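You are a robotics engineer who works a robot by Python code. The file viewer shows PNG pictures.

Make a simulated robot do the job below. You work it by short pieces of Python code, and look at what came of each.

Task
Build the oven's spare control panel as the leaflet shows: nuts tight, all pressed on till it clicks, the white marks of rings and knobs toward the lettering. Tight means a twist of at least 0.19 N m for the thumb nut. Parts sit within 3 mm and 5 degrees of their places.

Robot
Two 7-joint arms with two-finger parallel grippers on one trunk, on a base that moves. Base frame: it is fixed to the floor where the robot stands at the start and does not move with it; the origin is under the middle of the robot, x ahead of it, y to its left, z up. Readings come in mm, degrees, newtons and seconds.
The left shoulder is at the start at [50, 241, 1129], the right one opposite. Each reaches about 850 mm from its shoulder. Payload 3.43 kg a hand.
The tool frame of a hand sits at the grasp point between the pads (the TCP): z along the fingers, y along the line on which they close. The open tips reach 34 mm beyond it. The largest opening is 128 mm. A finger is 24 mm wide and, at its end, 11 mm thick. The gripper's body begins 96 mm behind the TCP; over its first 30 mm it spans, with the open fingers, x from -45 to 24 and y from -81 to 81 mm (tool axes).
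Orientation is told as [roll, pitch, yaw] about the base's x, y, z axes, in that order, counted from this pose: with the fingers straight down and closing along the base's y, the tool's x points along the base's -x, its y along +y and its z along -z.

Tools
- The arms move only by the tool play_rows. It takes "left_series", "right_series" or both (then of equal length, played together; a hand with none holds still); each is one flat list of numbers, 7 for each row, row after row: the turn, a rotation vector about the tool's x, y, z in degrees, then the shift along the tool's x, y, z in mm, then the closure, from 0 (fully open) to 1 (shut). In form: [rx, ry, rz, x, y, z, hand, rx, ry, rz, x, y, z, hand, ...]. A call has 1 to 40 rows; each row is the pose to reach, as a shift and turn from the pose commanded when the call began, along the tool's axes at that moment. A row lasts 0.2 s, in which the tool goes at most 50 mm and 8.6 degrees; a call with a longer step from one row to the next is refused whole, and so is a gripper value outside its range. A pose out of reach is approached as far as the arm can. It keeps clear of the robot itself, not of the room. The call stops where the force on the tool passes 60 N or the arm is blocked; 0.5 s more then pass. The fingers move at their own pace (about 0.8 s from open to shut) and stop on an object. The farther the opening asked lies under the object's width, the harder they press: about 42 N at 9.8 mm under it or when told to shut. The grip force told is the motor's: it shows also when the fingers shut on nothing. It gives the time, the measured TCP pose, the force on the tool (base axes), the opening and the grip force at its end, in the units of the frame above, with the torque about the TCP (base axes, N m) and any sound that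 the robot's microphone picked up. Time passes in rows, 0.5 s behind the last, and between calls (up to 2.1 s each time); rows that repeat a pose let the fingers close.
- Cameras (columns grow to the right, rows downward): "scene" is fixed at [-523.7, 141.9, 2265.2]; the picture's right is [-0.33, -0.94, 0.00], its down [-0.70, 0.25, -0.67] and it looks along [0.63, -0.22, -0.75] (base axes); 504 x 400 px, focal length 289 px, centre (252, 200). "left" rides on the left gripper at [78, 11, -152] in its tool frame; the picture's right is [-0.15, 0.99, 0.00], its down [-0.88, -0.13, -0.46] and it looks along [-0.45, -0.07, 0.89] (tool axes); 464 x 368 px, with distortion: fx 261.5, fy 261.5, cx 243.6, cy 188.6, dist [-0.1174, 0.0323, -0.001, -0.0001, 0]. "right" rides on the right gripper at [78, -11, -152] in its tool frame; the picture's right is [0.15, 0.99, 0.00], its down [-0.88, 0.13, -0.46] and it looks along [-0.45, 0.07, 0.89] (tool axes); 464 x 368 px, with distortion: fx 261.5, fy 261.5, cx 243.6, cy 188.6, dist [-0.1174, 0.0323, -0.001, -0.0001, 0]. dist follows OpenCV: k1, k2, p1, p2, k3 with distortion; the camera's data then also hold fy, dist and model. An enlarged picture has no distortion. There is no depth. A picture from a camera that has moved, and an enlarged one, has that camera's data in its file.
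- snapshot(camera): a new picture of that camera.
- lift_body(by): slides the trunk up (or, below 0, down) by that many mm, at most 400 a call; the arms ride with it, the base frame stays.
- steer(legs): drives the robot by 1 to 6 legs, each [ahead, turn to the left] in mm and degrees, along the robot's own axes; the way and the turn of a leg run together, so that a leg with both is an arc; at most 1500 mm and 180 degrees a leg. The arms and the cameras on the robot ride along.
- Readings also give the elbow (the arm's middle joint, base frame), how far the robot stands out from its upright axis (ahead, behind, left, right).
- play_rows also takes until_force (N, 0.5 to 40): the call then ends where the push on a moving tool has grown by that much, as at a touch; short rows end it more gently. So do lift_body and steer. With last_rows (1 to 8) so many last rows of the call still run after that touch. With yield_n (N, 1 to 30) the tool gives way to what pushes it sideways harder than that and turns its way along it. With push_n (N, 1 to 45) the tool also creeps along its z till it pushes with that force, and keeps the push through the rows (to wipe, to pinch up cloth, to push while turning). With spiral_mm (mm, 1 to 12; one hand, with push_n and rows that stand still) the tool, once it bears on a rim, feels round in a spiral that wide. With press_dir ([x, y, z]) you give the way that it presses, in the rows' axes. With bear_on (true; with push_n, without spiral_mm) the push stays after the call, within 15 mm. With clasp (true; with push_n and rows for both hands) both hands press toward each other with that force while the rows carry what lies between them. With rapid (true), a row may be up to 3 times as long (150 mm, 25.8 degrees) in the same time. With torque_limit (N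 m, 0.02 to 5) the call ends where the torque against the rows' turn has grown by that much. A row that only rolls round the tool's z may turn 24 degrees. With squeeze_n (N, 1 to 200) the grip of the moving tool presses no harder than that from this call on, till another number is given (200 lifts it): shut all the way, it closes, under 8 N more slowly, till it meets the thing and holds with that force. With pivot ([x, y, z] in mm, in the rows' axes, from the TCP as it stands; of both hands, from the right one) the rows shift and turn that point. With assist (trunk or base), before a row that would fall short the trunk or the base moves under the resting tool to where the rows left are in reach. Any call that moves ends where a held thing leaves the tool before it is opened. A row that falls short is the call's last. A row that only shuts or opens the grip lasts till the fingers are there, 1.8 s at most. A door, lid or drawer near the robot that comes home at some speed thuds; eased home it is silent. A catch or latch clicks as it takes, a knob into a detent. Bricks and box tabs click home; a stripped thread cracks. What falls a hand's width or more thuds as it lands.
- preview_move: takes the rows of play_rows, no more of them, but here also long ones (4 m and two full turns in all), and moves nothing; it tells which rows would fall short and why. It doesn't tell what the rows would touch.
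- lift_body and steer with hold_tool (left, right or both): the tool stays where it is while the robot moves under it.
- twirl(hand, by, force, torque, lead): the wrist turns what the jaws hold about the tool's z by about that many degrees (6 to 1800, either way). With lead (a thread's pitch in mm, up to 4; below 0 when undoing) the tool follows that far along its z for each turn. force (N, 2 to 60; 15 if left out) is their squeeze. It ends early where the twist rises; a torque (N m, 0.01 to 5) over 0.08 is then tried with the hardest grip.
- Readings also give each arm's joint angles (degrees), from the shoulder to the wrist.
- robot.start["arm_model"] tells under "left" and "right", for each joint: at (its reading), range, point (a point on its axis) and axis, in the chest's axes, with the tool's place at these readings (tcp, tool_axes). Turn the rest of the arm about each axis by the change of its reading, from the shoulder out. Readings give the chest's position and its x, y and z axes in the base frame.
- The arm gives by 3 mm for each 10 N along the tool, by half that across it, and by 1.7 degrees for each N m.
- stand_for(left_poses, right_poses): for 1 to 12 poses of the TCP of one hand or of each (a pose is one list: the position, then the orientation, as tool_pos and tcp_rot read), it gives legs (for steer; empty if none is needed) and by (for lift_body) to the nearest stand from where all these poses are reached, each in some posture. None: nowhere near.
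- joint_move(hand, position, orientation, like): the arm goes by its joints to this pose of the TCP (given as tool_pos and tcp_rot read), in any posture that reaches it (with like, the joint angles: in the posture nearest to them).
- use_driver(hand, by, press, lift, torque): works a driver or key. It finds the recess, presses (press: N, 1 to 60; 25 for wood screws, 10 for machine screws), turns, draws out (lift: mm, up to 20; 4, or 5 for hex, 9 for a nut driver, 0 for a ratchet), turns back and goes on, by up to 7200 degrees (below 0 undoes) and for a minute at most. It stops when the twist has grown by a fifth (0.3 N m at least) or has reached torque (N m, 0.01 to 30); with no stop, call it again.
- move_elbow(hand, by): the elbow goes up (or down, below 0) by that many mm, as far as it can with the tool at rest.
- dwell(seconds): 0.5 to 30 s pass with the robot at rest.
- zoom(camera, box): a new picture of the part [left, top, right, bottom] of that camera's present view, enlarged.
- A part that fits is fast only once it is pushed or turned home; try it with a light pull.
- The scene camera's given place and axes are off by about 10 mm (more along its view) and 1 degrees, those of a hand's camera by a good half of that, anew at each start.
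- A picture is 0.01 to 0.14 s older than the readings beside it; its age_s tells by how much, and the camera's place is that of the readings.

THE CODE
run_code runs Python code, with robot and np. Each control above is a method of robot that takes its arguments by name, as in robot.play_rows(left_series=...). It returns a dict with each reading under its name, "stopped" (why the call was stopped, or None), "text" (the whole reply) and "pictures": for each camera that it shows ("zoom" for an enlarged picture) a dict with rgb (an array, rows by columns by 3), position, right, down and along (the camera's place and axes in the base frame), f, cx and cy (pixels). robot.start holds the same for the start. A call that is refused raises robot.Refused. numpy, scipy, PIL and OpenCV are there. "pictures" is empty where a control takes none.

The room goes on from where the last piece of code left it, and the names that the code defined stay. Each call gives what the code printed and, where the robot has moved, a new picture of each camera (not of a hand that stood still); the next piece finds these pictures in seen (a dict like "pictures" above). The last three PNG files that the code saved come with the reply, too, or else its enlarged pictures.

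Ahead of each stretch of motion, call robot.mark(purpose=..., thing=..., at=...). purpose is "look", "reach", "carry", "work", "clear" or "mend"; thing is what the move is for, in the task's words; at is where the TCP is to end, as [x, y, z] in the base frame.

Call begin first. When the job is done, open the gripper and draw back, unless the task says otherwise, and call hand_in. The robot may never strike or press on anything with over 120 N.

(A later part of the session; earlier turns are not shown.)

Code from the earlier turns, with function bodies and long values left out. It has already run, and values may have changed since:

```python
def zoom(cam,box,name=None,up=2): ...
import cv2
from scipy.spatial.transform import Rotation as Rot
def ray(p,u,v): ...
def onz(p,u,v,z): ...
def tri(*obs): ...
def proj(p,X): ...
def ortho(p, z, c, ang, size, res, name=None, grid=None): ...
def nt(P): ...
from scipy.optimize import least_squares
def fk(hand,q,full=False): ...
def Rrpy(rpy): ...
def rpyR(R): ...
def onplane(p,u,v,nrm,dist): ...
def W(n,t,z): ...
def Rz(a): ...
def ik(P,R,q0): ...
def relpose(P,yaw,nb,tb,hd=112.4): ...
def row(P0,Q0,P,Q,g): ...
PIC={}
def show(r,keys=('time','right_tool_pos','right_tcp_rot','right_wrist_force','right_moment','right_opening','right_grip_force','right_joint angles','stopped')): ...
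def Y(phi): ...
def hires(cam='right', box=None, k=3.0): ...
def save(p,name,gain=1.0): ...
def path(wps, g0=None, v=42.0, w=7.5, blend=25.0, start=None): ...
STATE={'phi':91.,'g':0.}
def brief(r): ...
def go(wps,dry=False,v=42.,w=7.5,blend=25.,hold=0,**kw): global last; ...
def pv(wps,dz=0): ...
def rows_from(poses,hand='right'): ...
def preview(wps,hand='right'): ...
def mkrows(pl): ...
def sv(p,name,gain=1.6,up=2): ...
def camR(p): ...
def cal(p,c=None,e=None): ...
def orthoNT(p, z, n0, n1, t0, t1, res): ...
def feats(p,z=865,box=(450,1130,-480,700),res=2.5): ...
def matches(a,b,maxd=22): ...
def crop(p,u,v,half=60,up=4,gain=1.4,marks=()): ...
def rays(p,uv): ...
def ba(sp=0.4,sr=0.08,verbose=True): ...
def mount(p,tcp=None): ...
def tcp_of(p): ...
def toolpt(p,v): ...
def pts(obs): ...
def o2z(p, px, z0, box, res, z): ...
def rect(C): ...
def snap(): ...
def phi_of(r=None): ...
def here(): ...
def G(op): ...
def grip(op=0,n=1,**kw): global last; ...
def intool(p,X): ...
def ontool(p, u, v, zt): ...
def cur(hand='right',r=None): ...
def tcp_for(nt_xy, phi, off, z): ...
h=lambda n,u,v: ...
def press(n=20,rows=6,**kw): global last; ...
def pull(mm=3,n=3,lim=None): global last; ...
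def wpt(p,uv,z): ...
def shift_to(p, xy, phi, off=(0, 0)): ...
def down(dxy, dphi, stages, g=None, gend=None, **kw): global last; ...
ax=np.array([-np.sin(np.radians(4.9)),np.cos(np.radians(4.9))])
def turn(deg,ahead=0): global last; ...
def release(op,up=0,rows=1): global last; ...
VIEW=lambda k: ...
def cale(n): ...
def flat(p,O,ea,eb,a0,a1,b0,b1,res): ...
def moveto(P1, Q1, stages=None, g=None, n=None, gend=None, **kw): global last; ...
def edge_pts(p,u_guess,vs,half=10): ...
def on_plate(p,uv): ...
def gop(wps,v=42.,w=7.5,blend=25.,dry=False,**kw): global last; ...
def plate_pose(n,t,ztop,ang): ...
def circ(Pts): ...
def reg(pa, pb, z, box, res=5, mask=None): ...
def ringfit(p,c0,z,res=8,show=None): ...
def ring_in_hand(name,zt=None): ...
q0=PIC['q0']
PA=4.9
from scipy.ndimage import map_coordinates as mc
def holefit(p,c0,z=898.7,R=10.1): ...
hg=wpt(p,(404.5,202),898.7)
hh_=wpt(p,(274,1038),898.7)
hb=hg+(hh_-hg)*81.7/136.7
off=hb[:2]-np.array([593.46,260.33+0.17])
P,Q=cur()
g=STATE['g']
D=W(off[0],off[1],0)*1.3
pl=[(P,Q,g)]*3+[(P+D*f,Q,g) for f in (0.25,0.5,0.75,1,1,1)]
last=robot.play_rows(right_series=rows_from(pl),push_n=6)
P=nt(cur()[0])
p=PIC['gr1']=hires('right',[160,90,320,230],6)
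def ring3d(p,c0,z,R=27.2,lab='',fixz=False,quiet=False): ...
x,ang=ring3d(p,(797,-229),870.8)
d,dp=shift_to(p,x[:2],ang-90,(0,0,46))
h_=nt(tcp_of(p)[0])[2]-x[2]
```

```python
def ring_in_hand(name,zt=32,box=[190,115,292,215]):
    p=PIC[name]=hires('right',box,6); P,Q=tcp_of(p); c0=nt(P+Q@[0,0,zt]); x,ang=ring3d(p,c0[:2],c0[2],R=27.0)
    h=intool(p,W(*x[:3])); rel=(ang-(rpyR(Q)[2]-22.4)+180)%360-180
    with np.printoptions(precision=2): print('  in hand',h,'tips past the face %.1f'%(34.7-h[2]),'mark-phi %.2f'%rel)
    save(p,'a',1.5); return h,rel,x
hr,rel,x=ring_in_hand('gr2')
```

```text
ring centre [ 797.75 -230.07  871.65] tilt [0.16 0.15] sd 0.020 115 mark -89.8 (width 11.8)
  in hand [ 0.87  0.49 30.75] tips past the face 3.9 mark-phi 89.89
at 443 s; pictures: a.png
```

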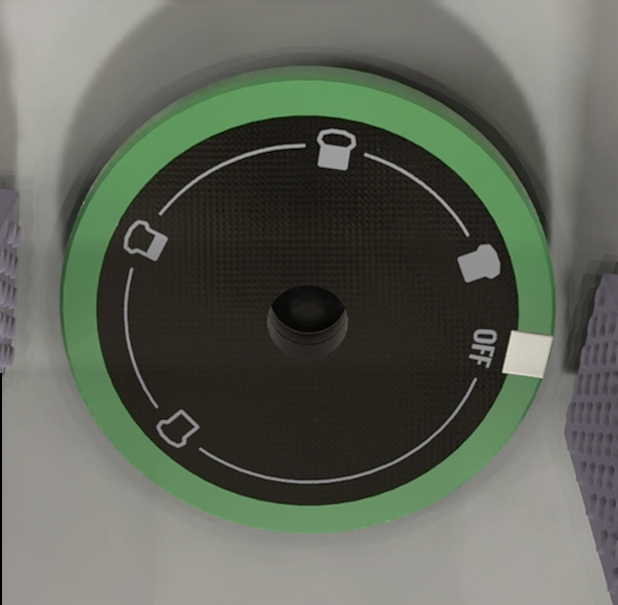

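```python
q8=PIC['q8']; xb,_=ring3d(q8,(593.2,257.4),904,R=27.0,lab='blue snapped'); s,q=reg(q0,q8,898.7,(606,634,306,382)); print('hole by reg',np.array([592.55,258.38])+s,q)
HOLE={'yellow':np.array([578.8,421.09]),'green':np.array([585.77,339.8]),'blue':np.array([592.55,258.38])}
grip(50); hr,rel,x=ring_in_hand('gr3')
ph=PA-rel; g=STATE['g']
robot.mark(purpose='carry',thing='green ring',at=tcp_for(HOLE['green'],ph,hr,934).tolist())
Pt=tcp_for(HOLE['green'],ph,hr,959)
go([(W(797,-230,965),-178,g),(W(690,40,980),-130,g),(W(620,230,982),-98,g),(Pt+[0,0,22],ph,g),(Pt,ph,g)],blend=18); here()
def align_ring(name,key,box,zt):
    p=PIC[name]=hires('right',[180,10,330,225],5); save(p,'b',1.6)
    P,Q=tcp_of(p); c0=nt(P+Q@[hr[0],hr[1],zt]); x,ang=ring3d(p,c0[:2],c0[2],R=27.0)
    s,q=reg(REFP,p,898.7,box); boss=x[:2]+8*np.radians([-x[4],x[3]])
    off=HOLE[key]+s-boss-BIAS
    with np.printoptions(precision=2): print('  reg',s,'q %.2f'%q,'boss bottom z %.1f'%(x[2]-8),'needed shift',off,'turn %.2f'%(PA-ang))
    return off,PA-ang,x
REFP=q0; BIAS=np.zeros(2)
off,dp,x=align_ring('gr4','green',(598,628,388,462),hr[2])
```

```text
blue snapped ring centre [593.13 257.53 903.63] tilt [-0.02 -0.07] sd 0.019 81 mark 4.3 (width 14.8)
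hole by reg [593.3 257.8] 0.838817834854126
t 444.0 ntz [ 795.  -230.2  903.2] rpy [-0.1, 0.1, -157.7] phi 179.9 F [0.2, 0.3, -0.1] M [-0.01, 0.0, 0.0] open 62.9 grip 42.5 q [65.4, 131.0, -96.9, 108.5, -81.6, 60.8, 38.0] chest 1205.1
  >> right_mean force: [0.14, -0.15, 0.09]
  >> right joints allow a turn about the tool's z of: [240.0, -210.0]
 ring centre [ 798.87 -228.83  873.16] tilt [1.02 0.15] sd 0.018 116 mark -89.8 (width 11.8)
  in hand [ 0.8  -0.08 30.27] tips past the face 4.4 mark-phi 90.41
t 448.3 ntz [581.7 336.6 961. ] rpy [-0.1, 0.1, -62.7] phi -85.1 F [-0.5, 0.3, 0.4] M [0.02, -0.01, 0.03] open 62.9 grip 42.4 q [75.5, 32.3, -70.3, 85.9, -103.2, 100.7, 19.0] chest 1205.2
  >> right joints allow a turn about the tool's z of: [160.0, -190.0]
   cam-tcp [581.59 336.61 960.66] tilt [-0.04  0.04] phi -85.14
 ring centre [581.36 337.33 929.99] tilt [-0.3  0.7] sd 0.021 116 mark 5.7 (width 12.0)
  reg [ 0.57 -0.22] q 0.93 boss bottom z 922.0 needed shift [5.07 2.29] turn -0.80
at 448 s; pictures: scene, right, a.png, b.png
```

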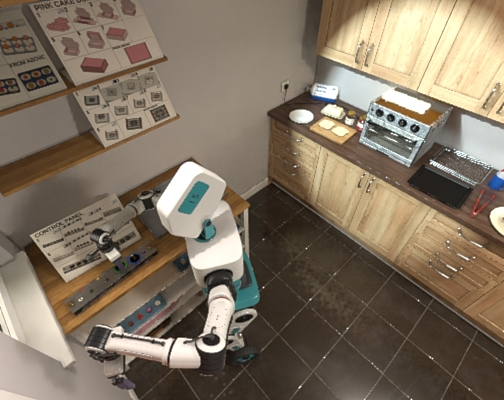

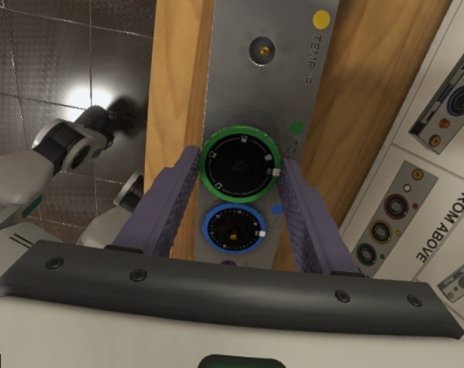

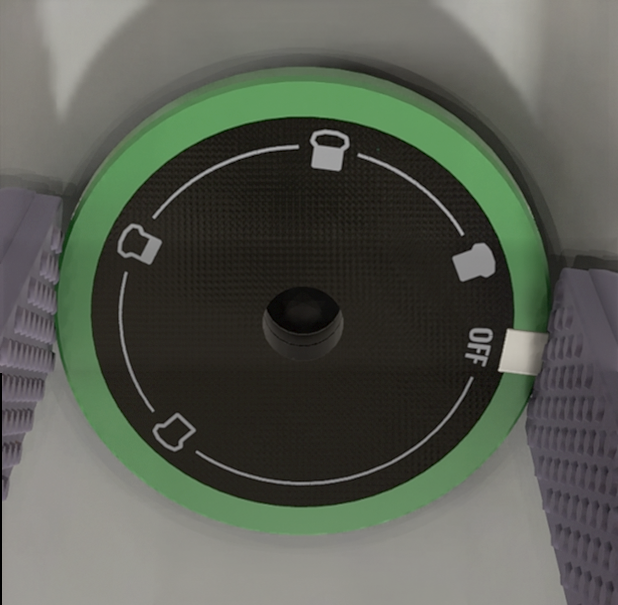

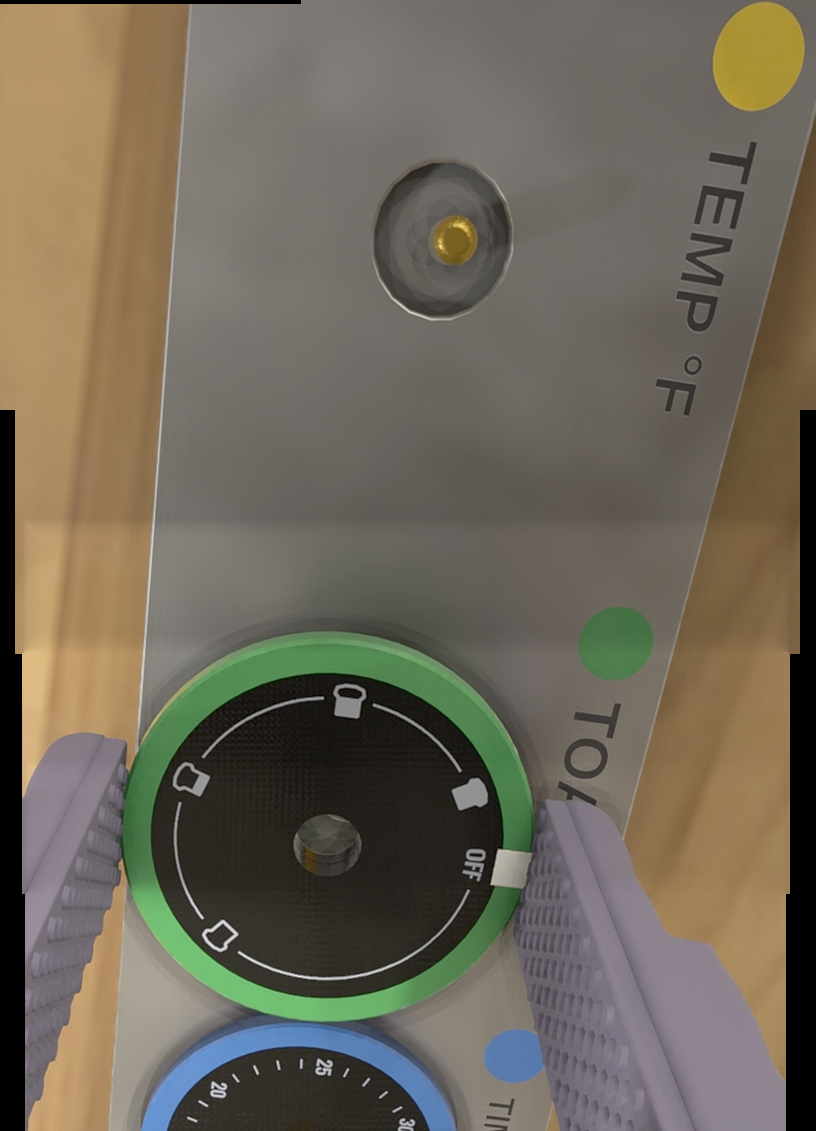

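```python
down(off*0.95,dp,[(-2.4,0.8),(-21,2.6)],until_force=3)
off,dp,x=align_ring('gr5','green',(598,628,388,462),hr[2])
```

```text
t 451.0 ntz [587.8 338.4 938.1] rpy [0.0, 0.0, -63.6] phi -86.0 F [-1.0, 0.5, -0.5] M [0.0, 0.0, -0.01] open 62.9 grip 41.8 q [73.7, 32.4, -71.1, 84.4, -104.6, 98.3, 18.3] chest 1205.2
  >> right joints allow a turn about the tool's z of: [160.0, -190.0]
   cam-tcp [587.87 338.55 938.25] tilt [ 0.02 -0.04] phi -86.11
 ring centre [587.8  339.4  908.09] tilt [-0.32  0.67] sd 0.020 116 mark 4.6 (width 12.2)
  reg [1.47 0.24] q 0.74 boss bottom z 900.1 needed shift [-0.47  0.68] turn 0.30
at 451 s; pictures: scene, right, b.png
```

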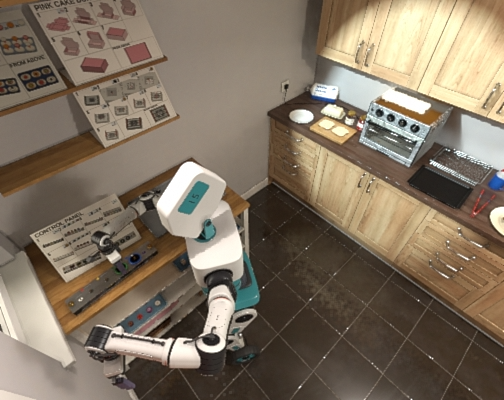

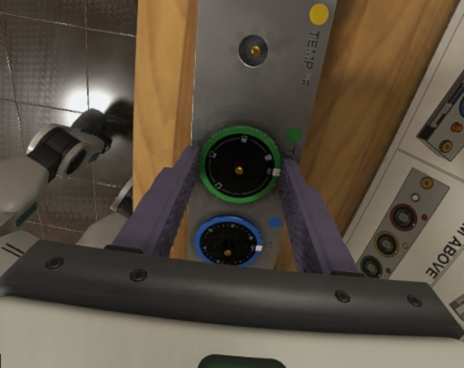

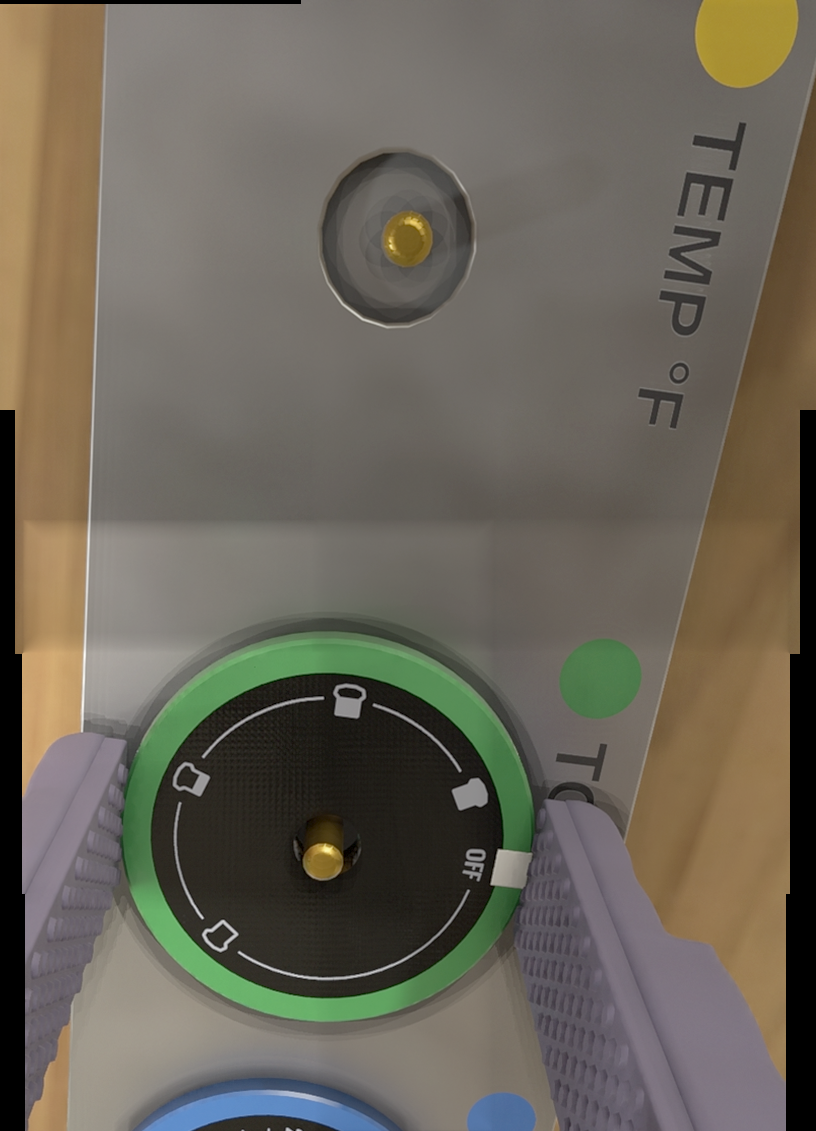

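```python
BIAS=np.array([0.17,0.27])
robot.mark(purpose='work',thing='green ring',at=W(586,339,934).tolist())
down(off-BIAS,0.2,[(-0.6,0.3),(-11,1.2)],until_force=12)
off,dp,x=align_ring('gr6','green',(598,628,388,462),hr[2])
```

```text
t 453.3 ntz [587.1 338.1 933.8] rpy [0.5, -0.1, -63.5] phi -85.9 F [-1.4, -3.5, 9.6] M [0.12, -0.45, 0.02] open 62.9 grip 42.1 q [73.4, 32.1, -71.6, 84.3, -105.4, 97.9, 18.5] chest 1204.8
  >> right joints allow a turn about the tool's z of: [160.0, -190.0]
  >> heard: snap
   cam-tcp [586.88 338.77 933.89] tilt [ 0.51 -0.07] phi -85.98
 ring centre [586.76 340.23 903.66] tilt [-0.18  0.16] sd 0.019 116 mark 4.8 (width 12.2)
  reg [1.3  0.43] q 0.74 boss bottom z 895.7 needed shift [ 0.15 -0.24] turn 0.10
at 453 s; pictures: scene, right, b.png
```

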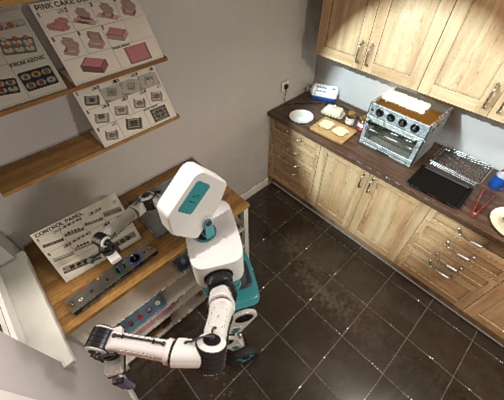

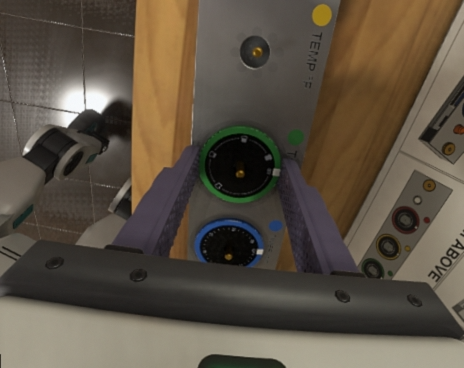

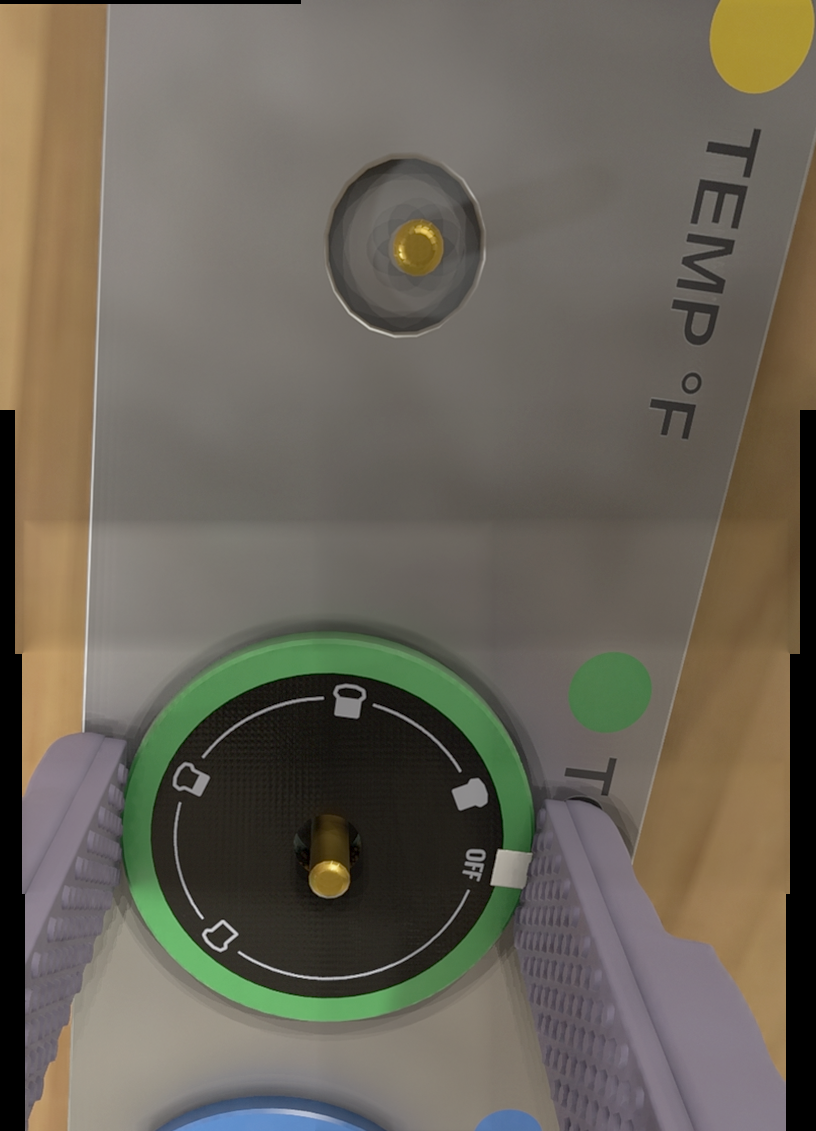

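```python
pull(7.5,4);
```

```text
t 454.4 ntz [587.1 338.1 933.8] rpy [0.5, -0.1, -63.5] phi -85.9 F [-0.3, -1.3, -2.4] M [0.22, -0.37, 0.02] open 62.9 grip 42.1 q [73.4, 32.2, -71.6, 84.7, -105.3, 97.9, 18.7] chest 1205.7
  >> right joints allow a turn about the tool's z of: [160.0, -190.0]
   cam-tcp [586.88 338.77 933.89] tilt [ 0.51 -0.07] phi -85.98
at 454 s; pictures: scene
```

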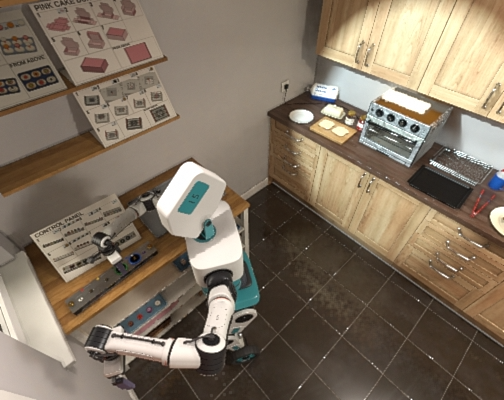

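```python
robot.mark(purpose='clear',thing='green ring',at=W(587,339,975).tolist())
release(74)
robot.mark(purpose='reach',thing='yellow ring',at=W(715.5,-136.5,902.5).tolist())
P=nt(cur()[0]); g=G(74)
go([(W(P[0],P[1],972),-88,g),(W(670,90,975),-150,g),(W(715.5,-130,955),-209,g),(W(715.5,-136.5,920),-209.9,g)]); here()
p=PIC['ye1']=hires('right',[160,90,320,230],6); save(p,'b',1.6); x,ang=ring3d(p,(715.5,-136.5),871.7,R=27.0)
```

```text
t 455.2 ntz [585.7 339.3 934.3] rpy [-0.2, 0.0, -63.6] phi -86.0 F [-0.6, 0.2, -0.9] M [0.01, 0.0, -0.02] open 73.9 grip 0.1 q [73.4, 32.3, -71.3, 84.3, -104.8, 97.9, 18.3] chest 1205.9
  >> right_mean force: [-0.47, -0.3, -1.22]
  >> right joints allow a turn about the tool's z of: [160.0, -190.0]
t 459.7 ntz [ 717.1 -137.2  920.6] rpy [0.0, 0.0, 172.7] phi 150.3 F [0.2, 0.4, 0.1] M [0.01, 0.01, 0.02] open 73.9 grip 0.1 q [59.6, 130.2, -87.4, 130.6, -88.4, 61.6, 93.7] chest 1203.7
  >> right joints allow a turn about the tool's z of: [80.0, -260.0]
   cam-tcp [ 717.58 -136.75  920.66] tilt [ 0.04 -0.08] phi 150.26
 ring centre [ 716.56 -135.03  872.68] tilt [0.1  0.06] sd 0.019 116 mark -119.6 (width 11.8)
at 460 s; pictures: scene, right, b.png
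```

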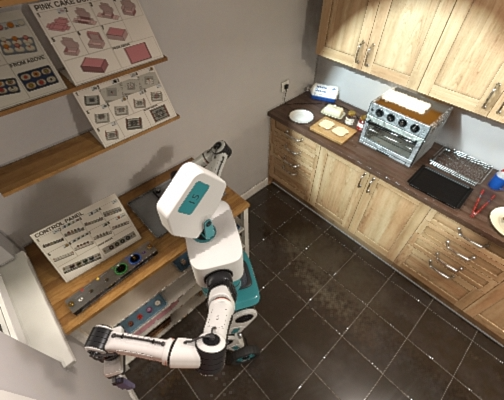

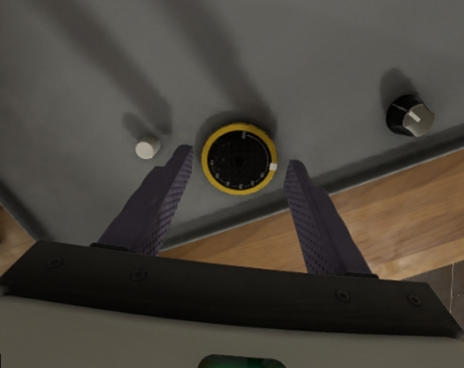

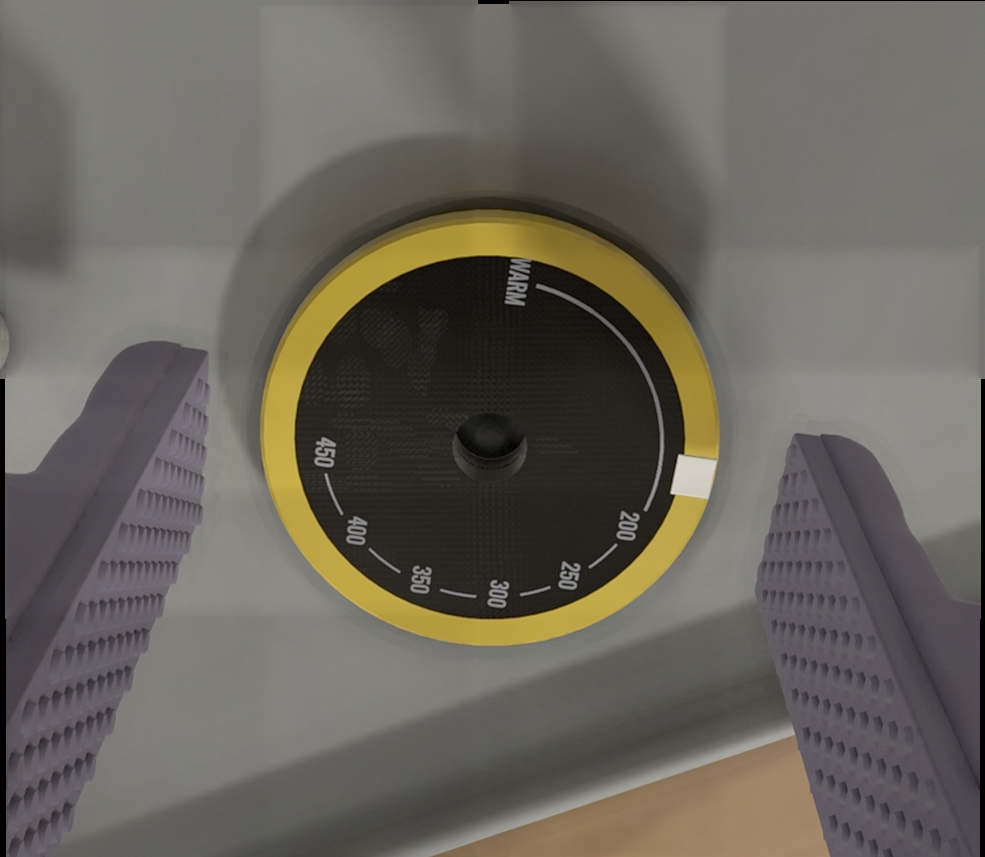

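```python
def ring_down(p,x,ang):
    d,dp=shift_to(p,x[:2],ang-90,(0,0,46)); h_=nt(tcp_of(p)[0])[2]-x[2]; print(d,dp,'TCP over the dial',h_)
    down(d*0.8,dp,[(-(h_-31.0)+5,5),(-(h_-31.0),2)],g=G(72))
ring_down(p,x,ang)
hr,rel,x=ring_in_hand('ye2')
```

```text
[-1.3  1.2] 0.18098500301459808 TCP over the dial 48.04204052434534
t 461.3 ntz [ 716.4 -135.5  901.5] rpy [0.0, -0.1, 172.7] phi 150.3 F [0.3, 0.2, 0.0] M [-0.01, -0.03, -0.03] open 71.9 grip 0.1 q [58.9, 128.0, -90.2, 129.9, -91.1, 58.7, 95.4] chest 1203.7
  >> right joints allow a turn about the tool's z of: [70.0, -260.0]
   cam-tcp [ 717.23 -135.48  901.97] tilt [ 0.06 -0.13] phi 150.24
 ring centre [ 716.95 -135.81  871.82] tilt [0.23 0.15] sd 0.019 115 mark -119.8 (width 11.8)
  in hand [-0.68  0.82 30.61] tips past the face 4.1 mark-phi 90.03
at 461 s; pictures: scene, right, a.png
```

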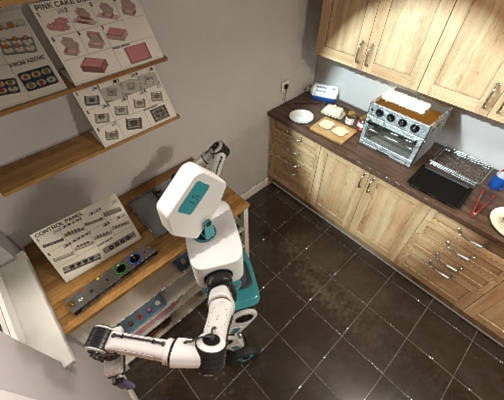

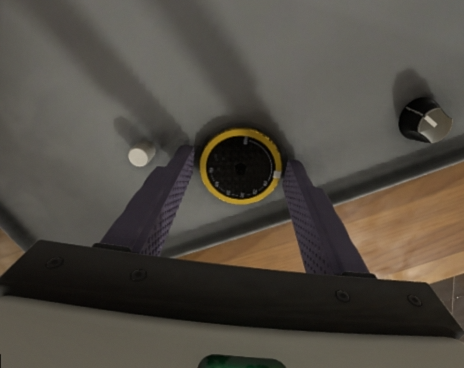

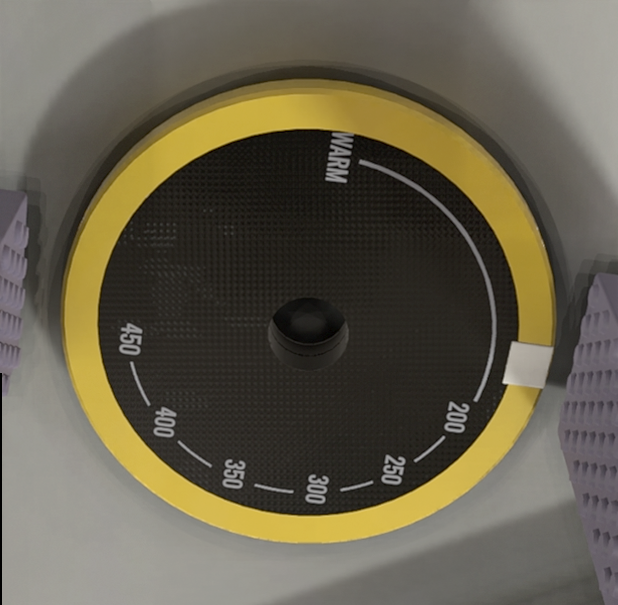

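```python
grip(50); hr,rel,x=ring_in_hand('ye3')
ph=PA-rel; g=STATE['g']
robot.mark(purpose='carry',thing='yellow ring',at=tcp_for(HOLE['yellow'],ph,hr,934).tolist())
Pt=tcp_for(HOLE['yellow'],ph,hr,959)
go([(W(716,-136,965),-207,g),(W(670,90,980),-150,g),(W(605,300,982),-103,g),(Pt+[0,0,22],ph,g),(Pt,ph,g)],blend=18); here()
off,dp,x=align_ring('ye4','yellow',(600,630,436,466),hr[2])
```

```text
t 462.1 ntz [ 716.4 -135.5  901.5] rpy [0.0, -0.1, 172.7] phi 150.3 F [0.6, 0.3, -0.1] M [-0.01, 0.01, -0.01] open 62.7 grip 41.8 q [58.9, 128.0, -90.2, 129.9, -91.1, 58.7, 95.4] chest 1203.7
  >> right_mean force: [0.31, 0.03, 0.26]
  >> right joints allow a turn about the tool's z of: [70.0, -260.0]
 ring centre [ 717.38 -135.05  872.52] tilt [ 1.28 -0.57] sd 0.019 116 mark -119.8 (width 11.8)
  in hand [-0.67 -0.05 29.92] tips past the face 4.8 mark-phi 90.03
t 466.7 ntz [576.4 421.1 960.4] rpy [0.1, 0.2, -62.3] phi -84.7 F [0.6, -0.9, 0.0] M [-0.01, -0.03, -0.02] open 62.7 grip 41.7 q [81.3, 16.3, -73.6, 58.3, -104.7, 96.9, 8.1] chest 1204.3
  >> right joints allow a turn about the tool's z of: [170.0, -180.0]
   cam-tcp [576.68 421.46 960.48] tilt [0.17 0.24] phi -84.75
 ring centre [577.11 421.25 930.51] tilt [0.21 1.22] sd 0.020 115 mark 5.6 (width 12.2)
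  reg [1.14 0.52] q 0.90 boss bottom z 922.5 needed shift [2.83 0.07] turn -0.70
at 467 s; pictures: scene, right, a.png, b.png
```

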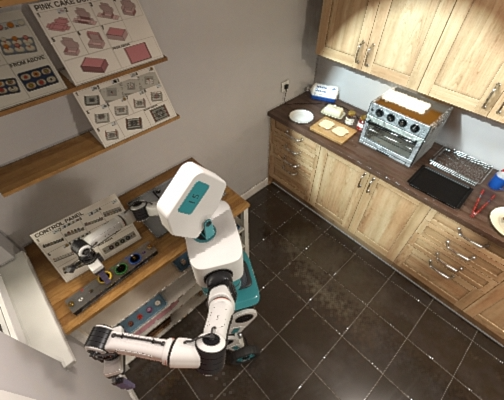

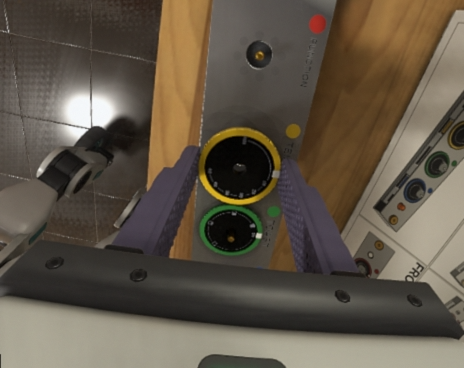

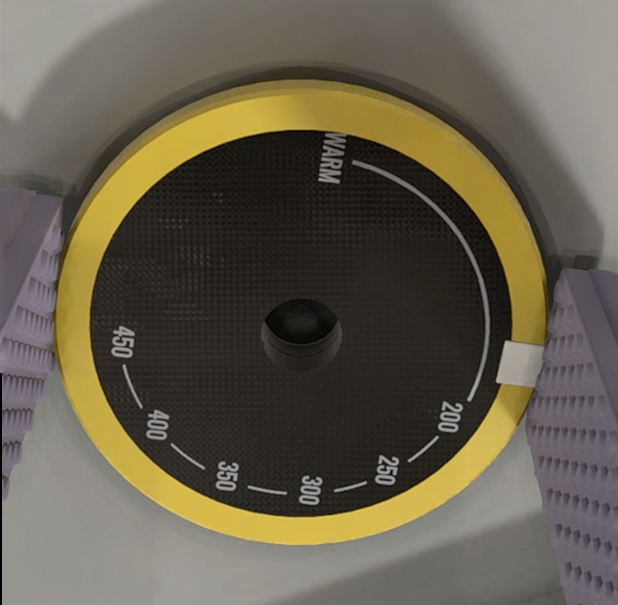

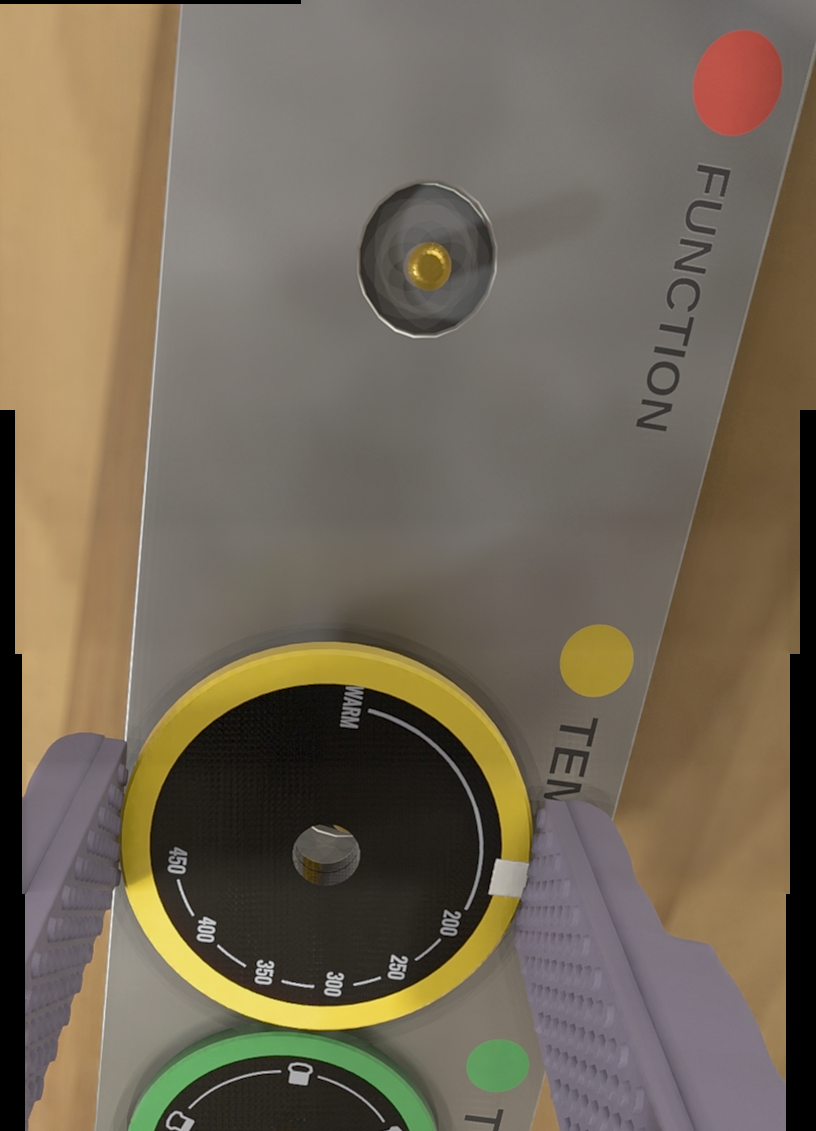

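```python
ye4=PIC['ye4']; HOLE['red']=wpt(ye4,(427.5,259),898.7)[:2]; SHR=wpt(ye4,(429,266),914.5)[:2]; print(HOLE['red'],SHR,'yellow by red',HOLE['red']-81.65*ax)
down(off*0.8,dp*0.7,[(-2.4,0.8),(-20.5,2.6)],until_force=3)
off,dp,x=align_ring('ye5','yellow',(600,630,436,466),hr[2])
s,q=reg(ye4,PIC['ye5'],898.7,(592,622,470,540)); print('by the red hole',HOLE['red']-81.65*ax+s-x[:2]-8*np.radians([-x[4],x[3]]),q)
```

```text
[572.7 503.5] [572.3 502.6] yellow by red [579.7 422.2]
t 469.1 ntz [578.9 420.9 939.4] rpy [0.2, 0.4, -63.0] phi -85.4 F [0.5, -0.1, -0.3] M [0.0, -0.04, 0.0] open 62.7 grip 42.2 q [79.3, 16.4, -74.4, 57.7, -105.5, 94.7, 8.1] chest 1204.2
  >> right joints allow a turn about the tool's z of: [170.0, -180.0]
   cam-tcp [579.27 420.96 939.17] tilt [0.13 0.34] phi -85.43
 ring centre [579.69 420.53 908.93] tilt [0.25 1.36] sd 0.020 115 mark 4.9 (width 12.0)
  reg [ 1.84 -0.29] q 0.88 boss bottom z 900.9 needed shift [ 0.96 -0.03] turn 0.00
by the red hole [1. 1.] 0.9485349059104919
at 469 s; pictures: scene, right, b.png
```

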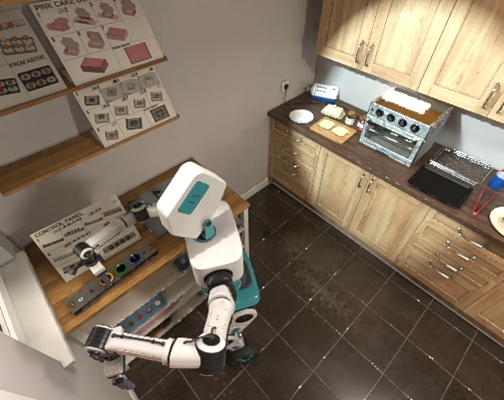

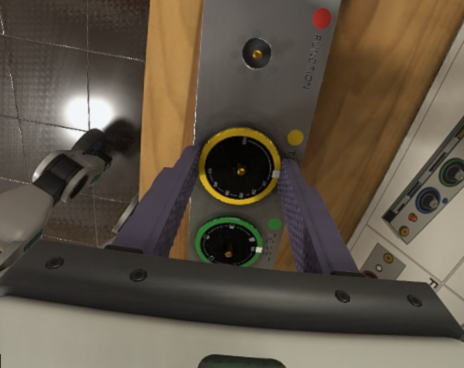

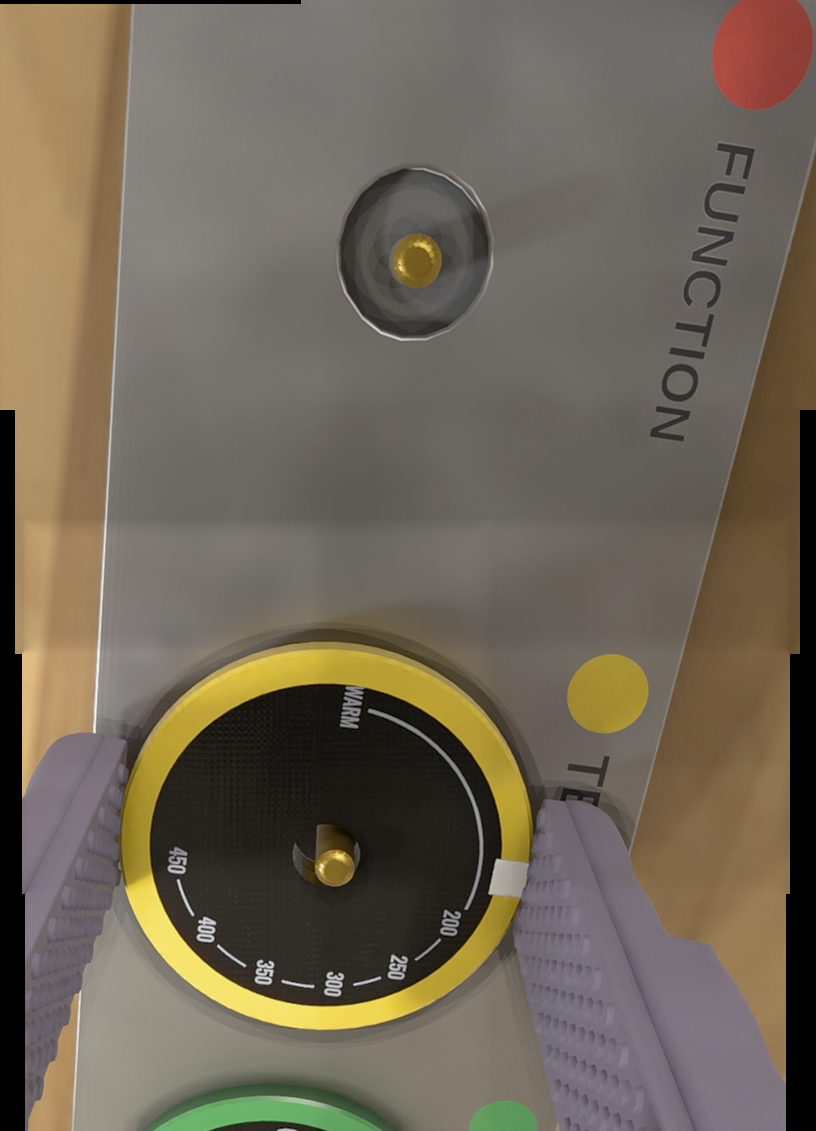

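```python
robot.mark(purpose='work',thing='yellow ring',at=W(580,421,934).tolist())
down([0.85,0.35],0,[(-0.8,0.4),(-13,1.2)],until_force=13)
off,dp,x=align_ring('ye6','yellow',(600,630,436,466),hr[2])
```

```text
t 471.9 ntz [579.4 422.8 933.2] rpy [0.3, 0.0, -62.9] phi -85.3 F [2.0, -1.7, 13.6] M [-0.07, -0.16, -0.03] open 62.7 grip 42.0 q [79.0, 15.7, -74.8, 56.3, -105.9, 94.2, 7.5] chest 1204.1
  >> right joints allow a turn about the tool's z of: [170.0, -180.0]
  >> heard: snap
   cam-tcp [579.69 422.9  933.38] tilt [0.36 0.04] phi -85.38
 ring centre [580.15 422.38 903.55] tilt [-0.06  0.96] sd 0.020 115 mark 5.0 (width 12.2)
  reg [1.8  0.95] q 0.90 boss bottom z 895.6 needed shift [ 0.41 -0.61] turn -0.10
at 472 s; pictures: scene, right, b.png
```

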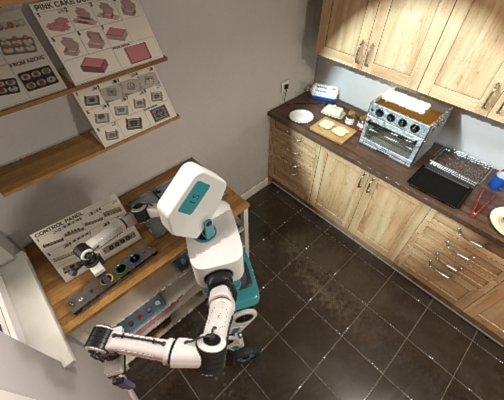

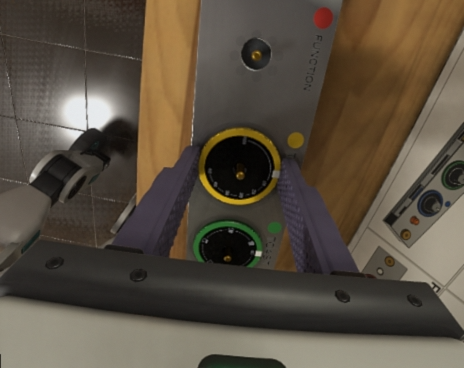

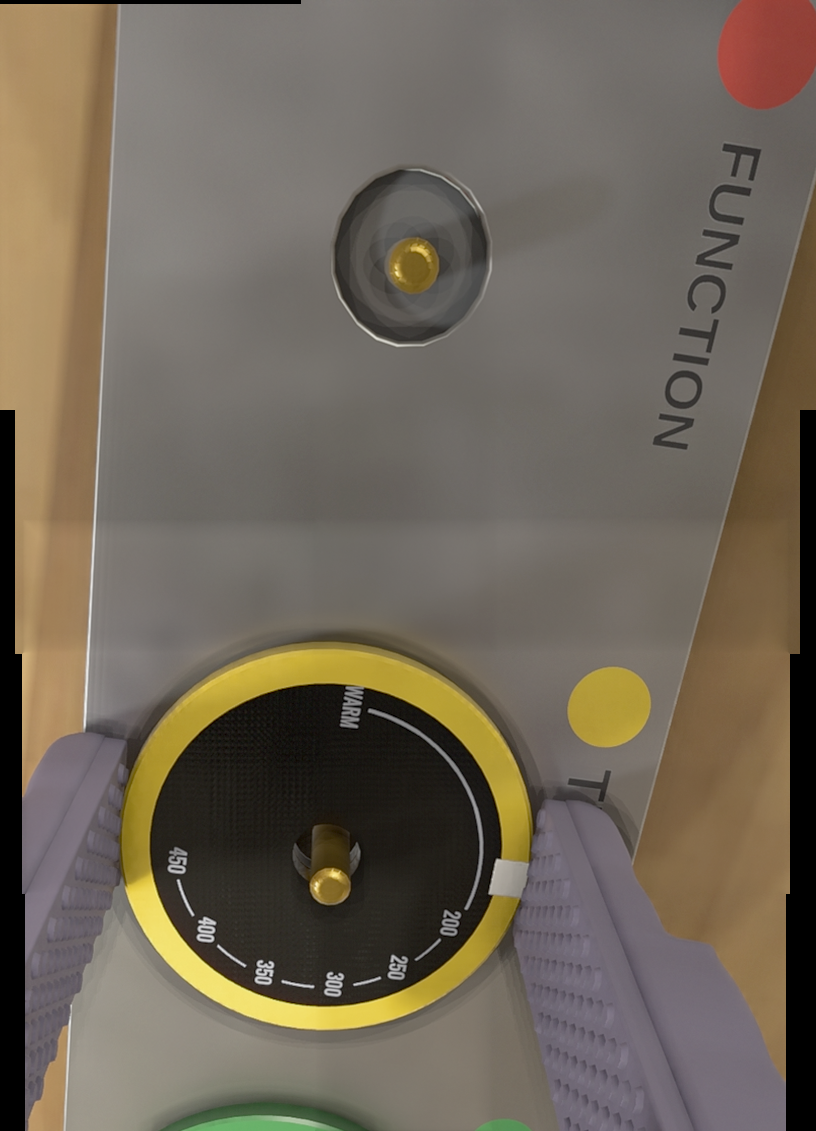

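```python
pull(10,4)
robot.mark(purpose='clear',thing='yellow ring',at=W(580,422,975).tolist())
release(74)
p=PIC['ye7']=hires('right',[190,115,292,215],6); ring3d(p,(580,422),903.7,R=27.0,lab='free')
robot.mark(purpose='reach',thing='red ring',at=W(905,-280,902.5).tolist())
P=nt(cur()[0]); g=G(74)
go([(W(P[0],P[1],972),-87,g),(W(690,80,975),-125,g),(W(900,-270,960),-164,g),(W(905,-280,930),-165,g)]); here()
p=PIC['re1']=hires('right',[130,60,350,240],5); save(p,'b',1.6); x,ang=ring3d(p,(905,-280),871.7,R=27.0)
```

```text
t 473.2 ntz [580.1 422.  935.7] rpy [-0.1, -0.2, -62.9] phi -85.3 F [0.1, 0.8, -0.3] M [0.01, -0.02, 0.03] open 62.7 grip 42.0 q [79.2, 16.1, -74.6, 56.8, -105.4, 94.6, 7.6] chest 1204.5
  >> right joints allow a turn about the tool's z of: [170.0, -180.0]
  >> heard: pop
   cam-tcp [579.13 421.64 935.65] tilt [-0.04 -0.14] phi -85.38
t 474.0 ntz [580.  422.  935.9] rpy [-0.1, -0.2, -62.9] phi -85.3 F [0.5, 0.1, 0.1] M [0.03, 0.0, 0.02] open 74.0 grip 0.1 q [79.2, 16.1, -74.6, 56.8, -105.4, 94.6, 7.6] chest 1204.5
  >> right_mean force: [0.09, 0.23, 0.12]
  >> right joints allow a turn about the tool's z of: [170.0, -180.0]
free ring centre [578.03 420.94 903.88] tilt [-0.25  0.08] sd 0.020 115 mark 4.7 (width 12.0)
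t 478.8 ntz [ 905.6 -279.6  931.9] rpy [-0.5, 0.1, -142.5] phi -164.9 F [-0.4, -0.3, -0.3] M [-0.01, 0.02, -0.02] open 74.0 grip 0.0 q [67.7, 119.3, -92.5, 76.1, -73.0, 71.5, 2.2] chest 1205.9
  >> right joints allow a turn about the tool's z of: [240.0, -170.0]
   cam-tcp [ 905.66 -279.07  931.37] tilt [-0.47  0.12] phi -164.95
 ring centre [ 908.07 -279.9   871.96] tilt [-7.58  0.84] sd 0.144 81 mark -54.9 (width 11.2)
at 479 s; pictures: scene, right, b.png
```

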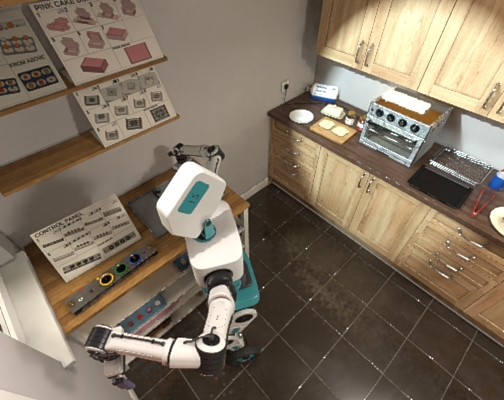

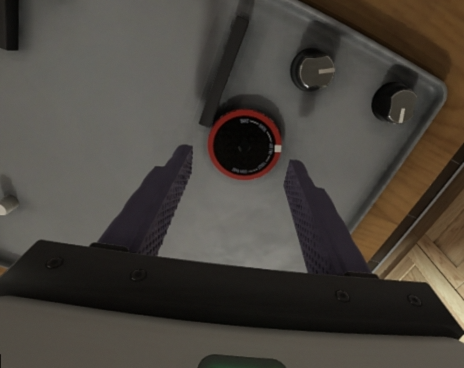

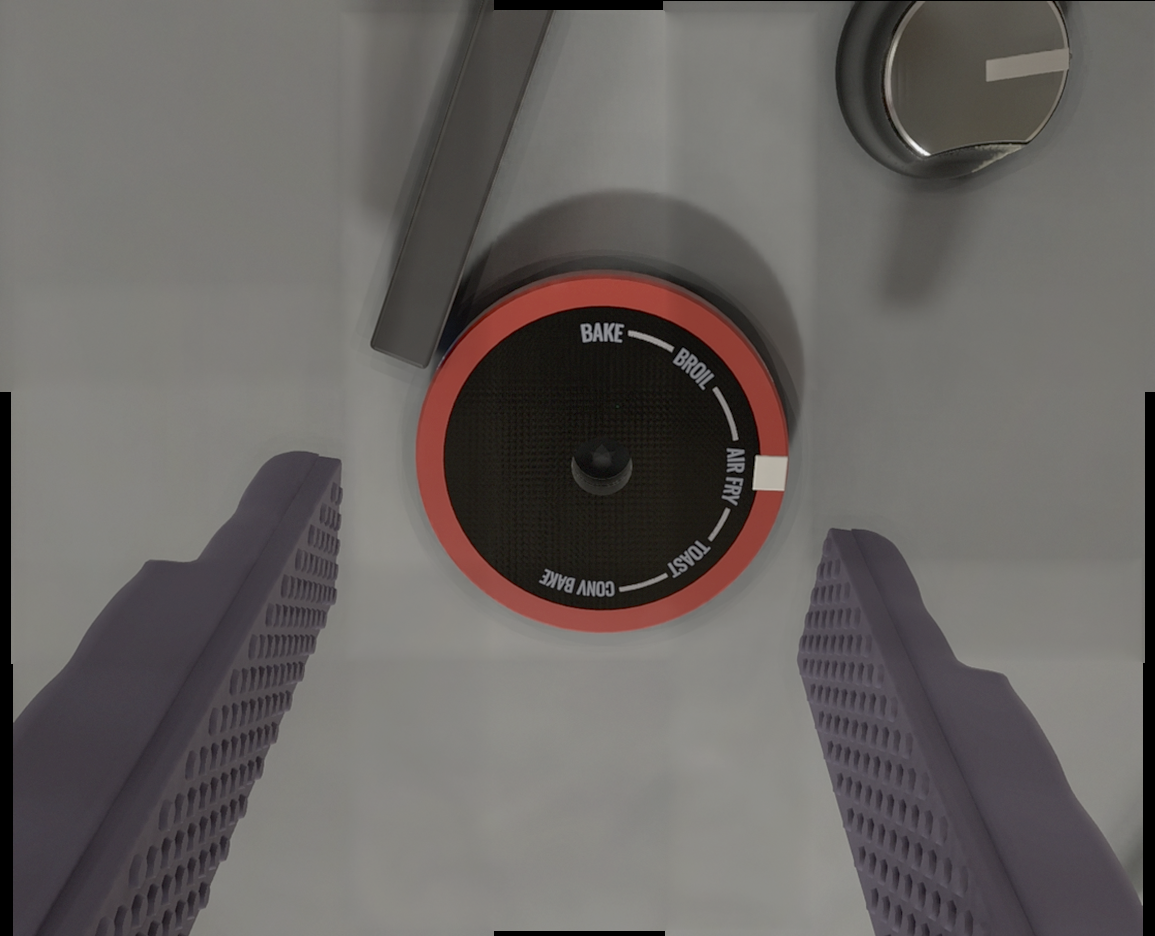

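```python
c=wpt(p,(601,466),871.7); x,ang=ring3d(p,c[:2],871.7,R=27.0)
print('bar end',wpt(p,(371,346),874),wpt(p,(427,367),874))
for phi in (ang-90,ang-80,ang-70):
    Q=Y(phi); O=W(x[0],x[1],874)
    print('phi %.1f'%phi,[ (Q.T@(W(*wpt(p,q,874))-O))[:2] for q in [(371,346),(427,367)]])
print('knob2',wpt(p,(977,68),883.5))
```

```text
ring centre [ 913.8  -278.52  871.43] tilt [-0.06  0.02] sd 0.020 116 mark -68.5 (width 12.0)
bar end [ 918.3 -236.   874. ] [ 918.7 -245.4  874. ]
phi -158.5 [array([ 19.8, -37.9]), array([ 16.7, -29. ])]
phi -148.5 [array([ 26.1, -33.9]), array([ 21.5, -25.6])]
phi -138.5 [array([ 31.6, -28.9]), array([ 25.6, -21.5])]
knob2 [ 992.  -302.   883.5]
at 479 s; pictures: none, as the robot has not moved
```

```python
d,dp=shift_to(p,x[:2],-150,(0,0,46)); h_=nt(tcp_of(p)[0])[2]-x[2]; print(d,dp,h_)
down(d*0.9,dp,[(-(h_-31.3)+12,4.5),(-(h_-31.3)+4,4),(-(h_-31.3),2)],g=G(72))
hr,rel,x=ring_in_hand('re2')
```

```text
[ 8.1 -0.3] 15.008163444605742 59.401363239837565
t 480.6 ntz [ 911.4 -281.8  899.4] rpy [-0.3, 0.3, -127.7] phi -150.1 F [-0.4, -0.1, -0.4] M [0.01, -0.04, 0.01] open 72.0 grip 0.1 q [69.7, 116.7, -97.7, 73.2, -72.5, 68.2, -13.9] chest 1202.5
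  >> right joints allow a turn about the tool's z of: [190.0, -160.0]
   cam-tcp [ 911.84 -281.1   899.76] tilt [-0.31  0.27] phi -150.13
 ring centre [ 914.56 -278.51  871.08] tilt [0.05 0.14] sd 0.020 115 mark -68.4 (width 11.8)
  in hand [ 2.81 -0.37 29.05] tips past the face 5.6 mark-phi 81.77
at 481 s; pictures: scene, right, a.png
```

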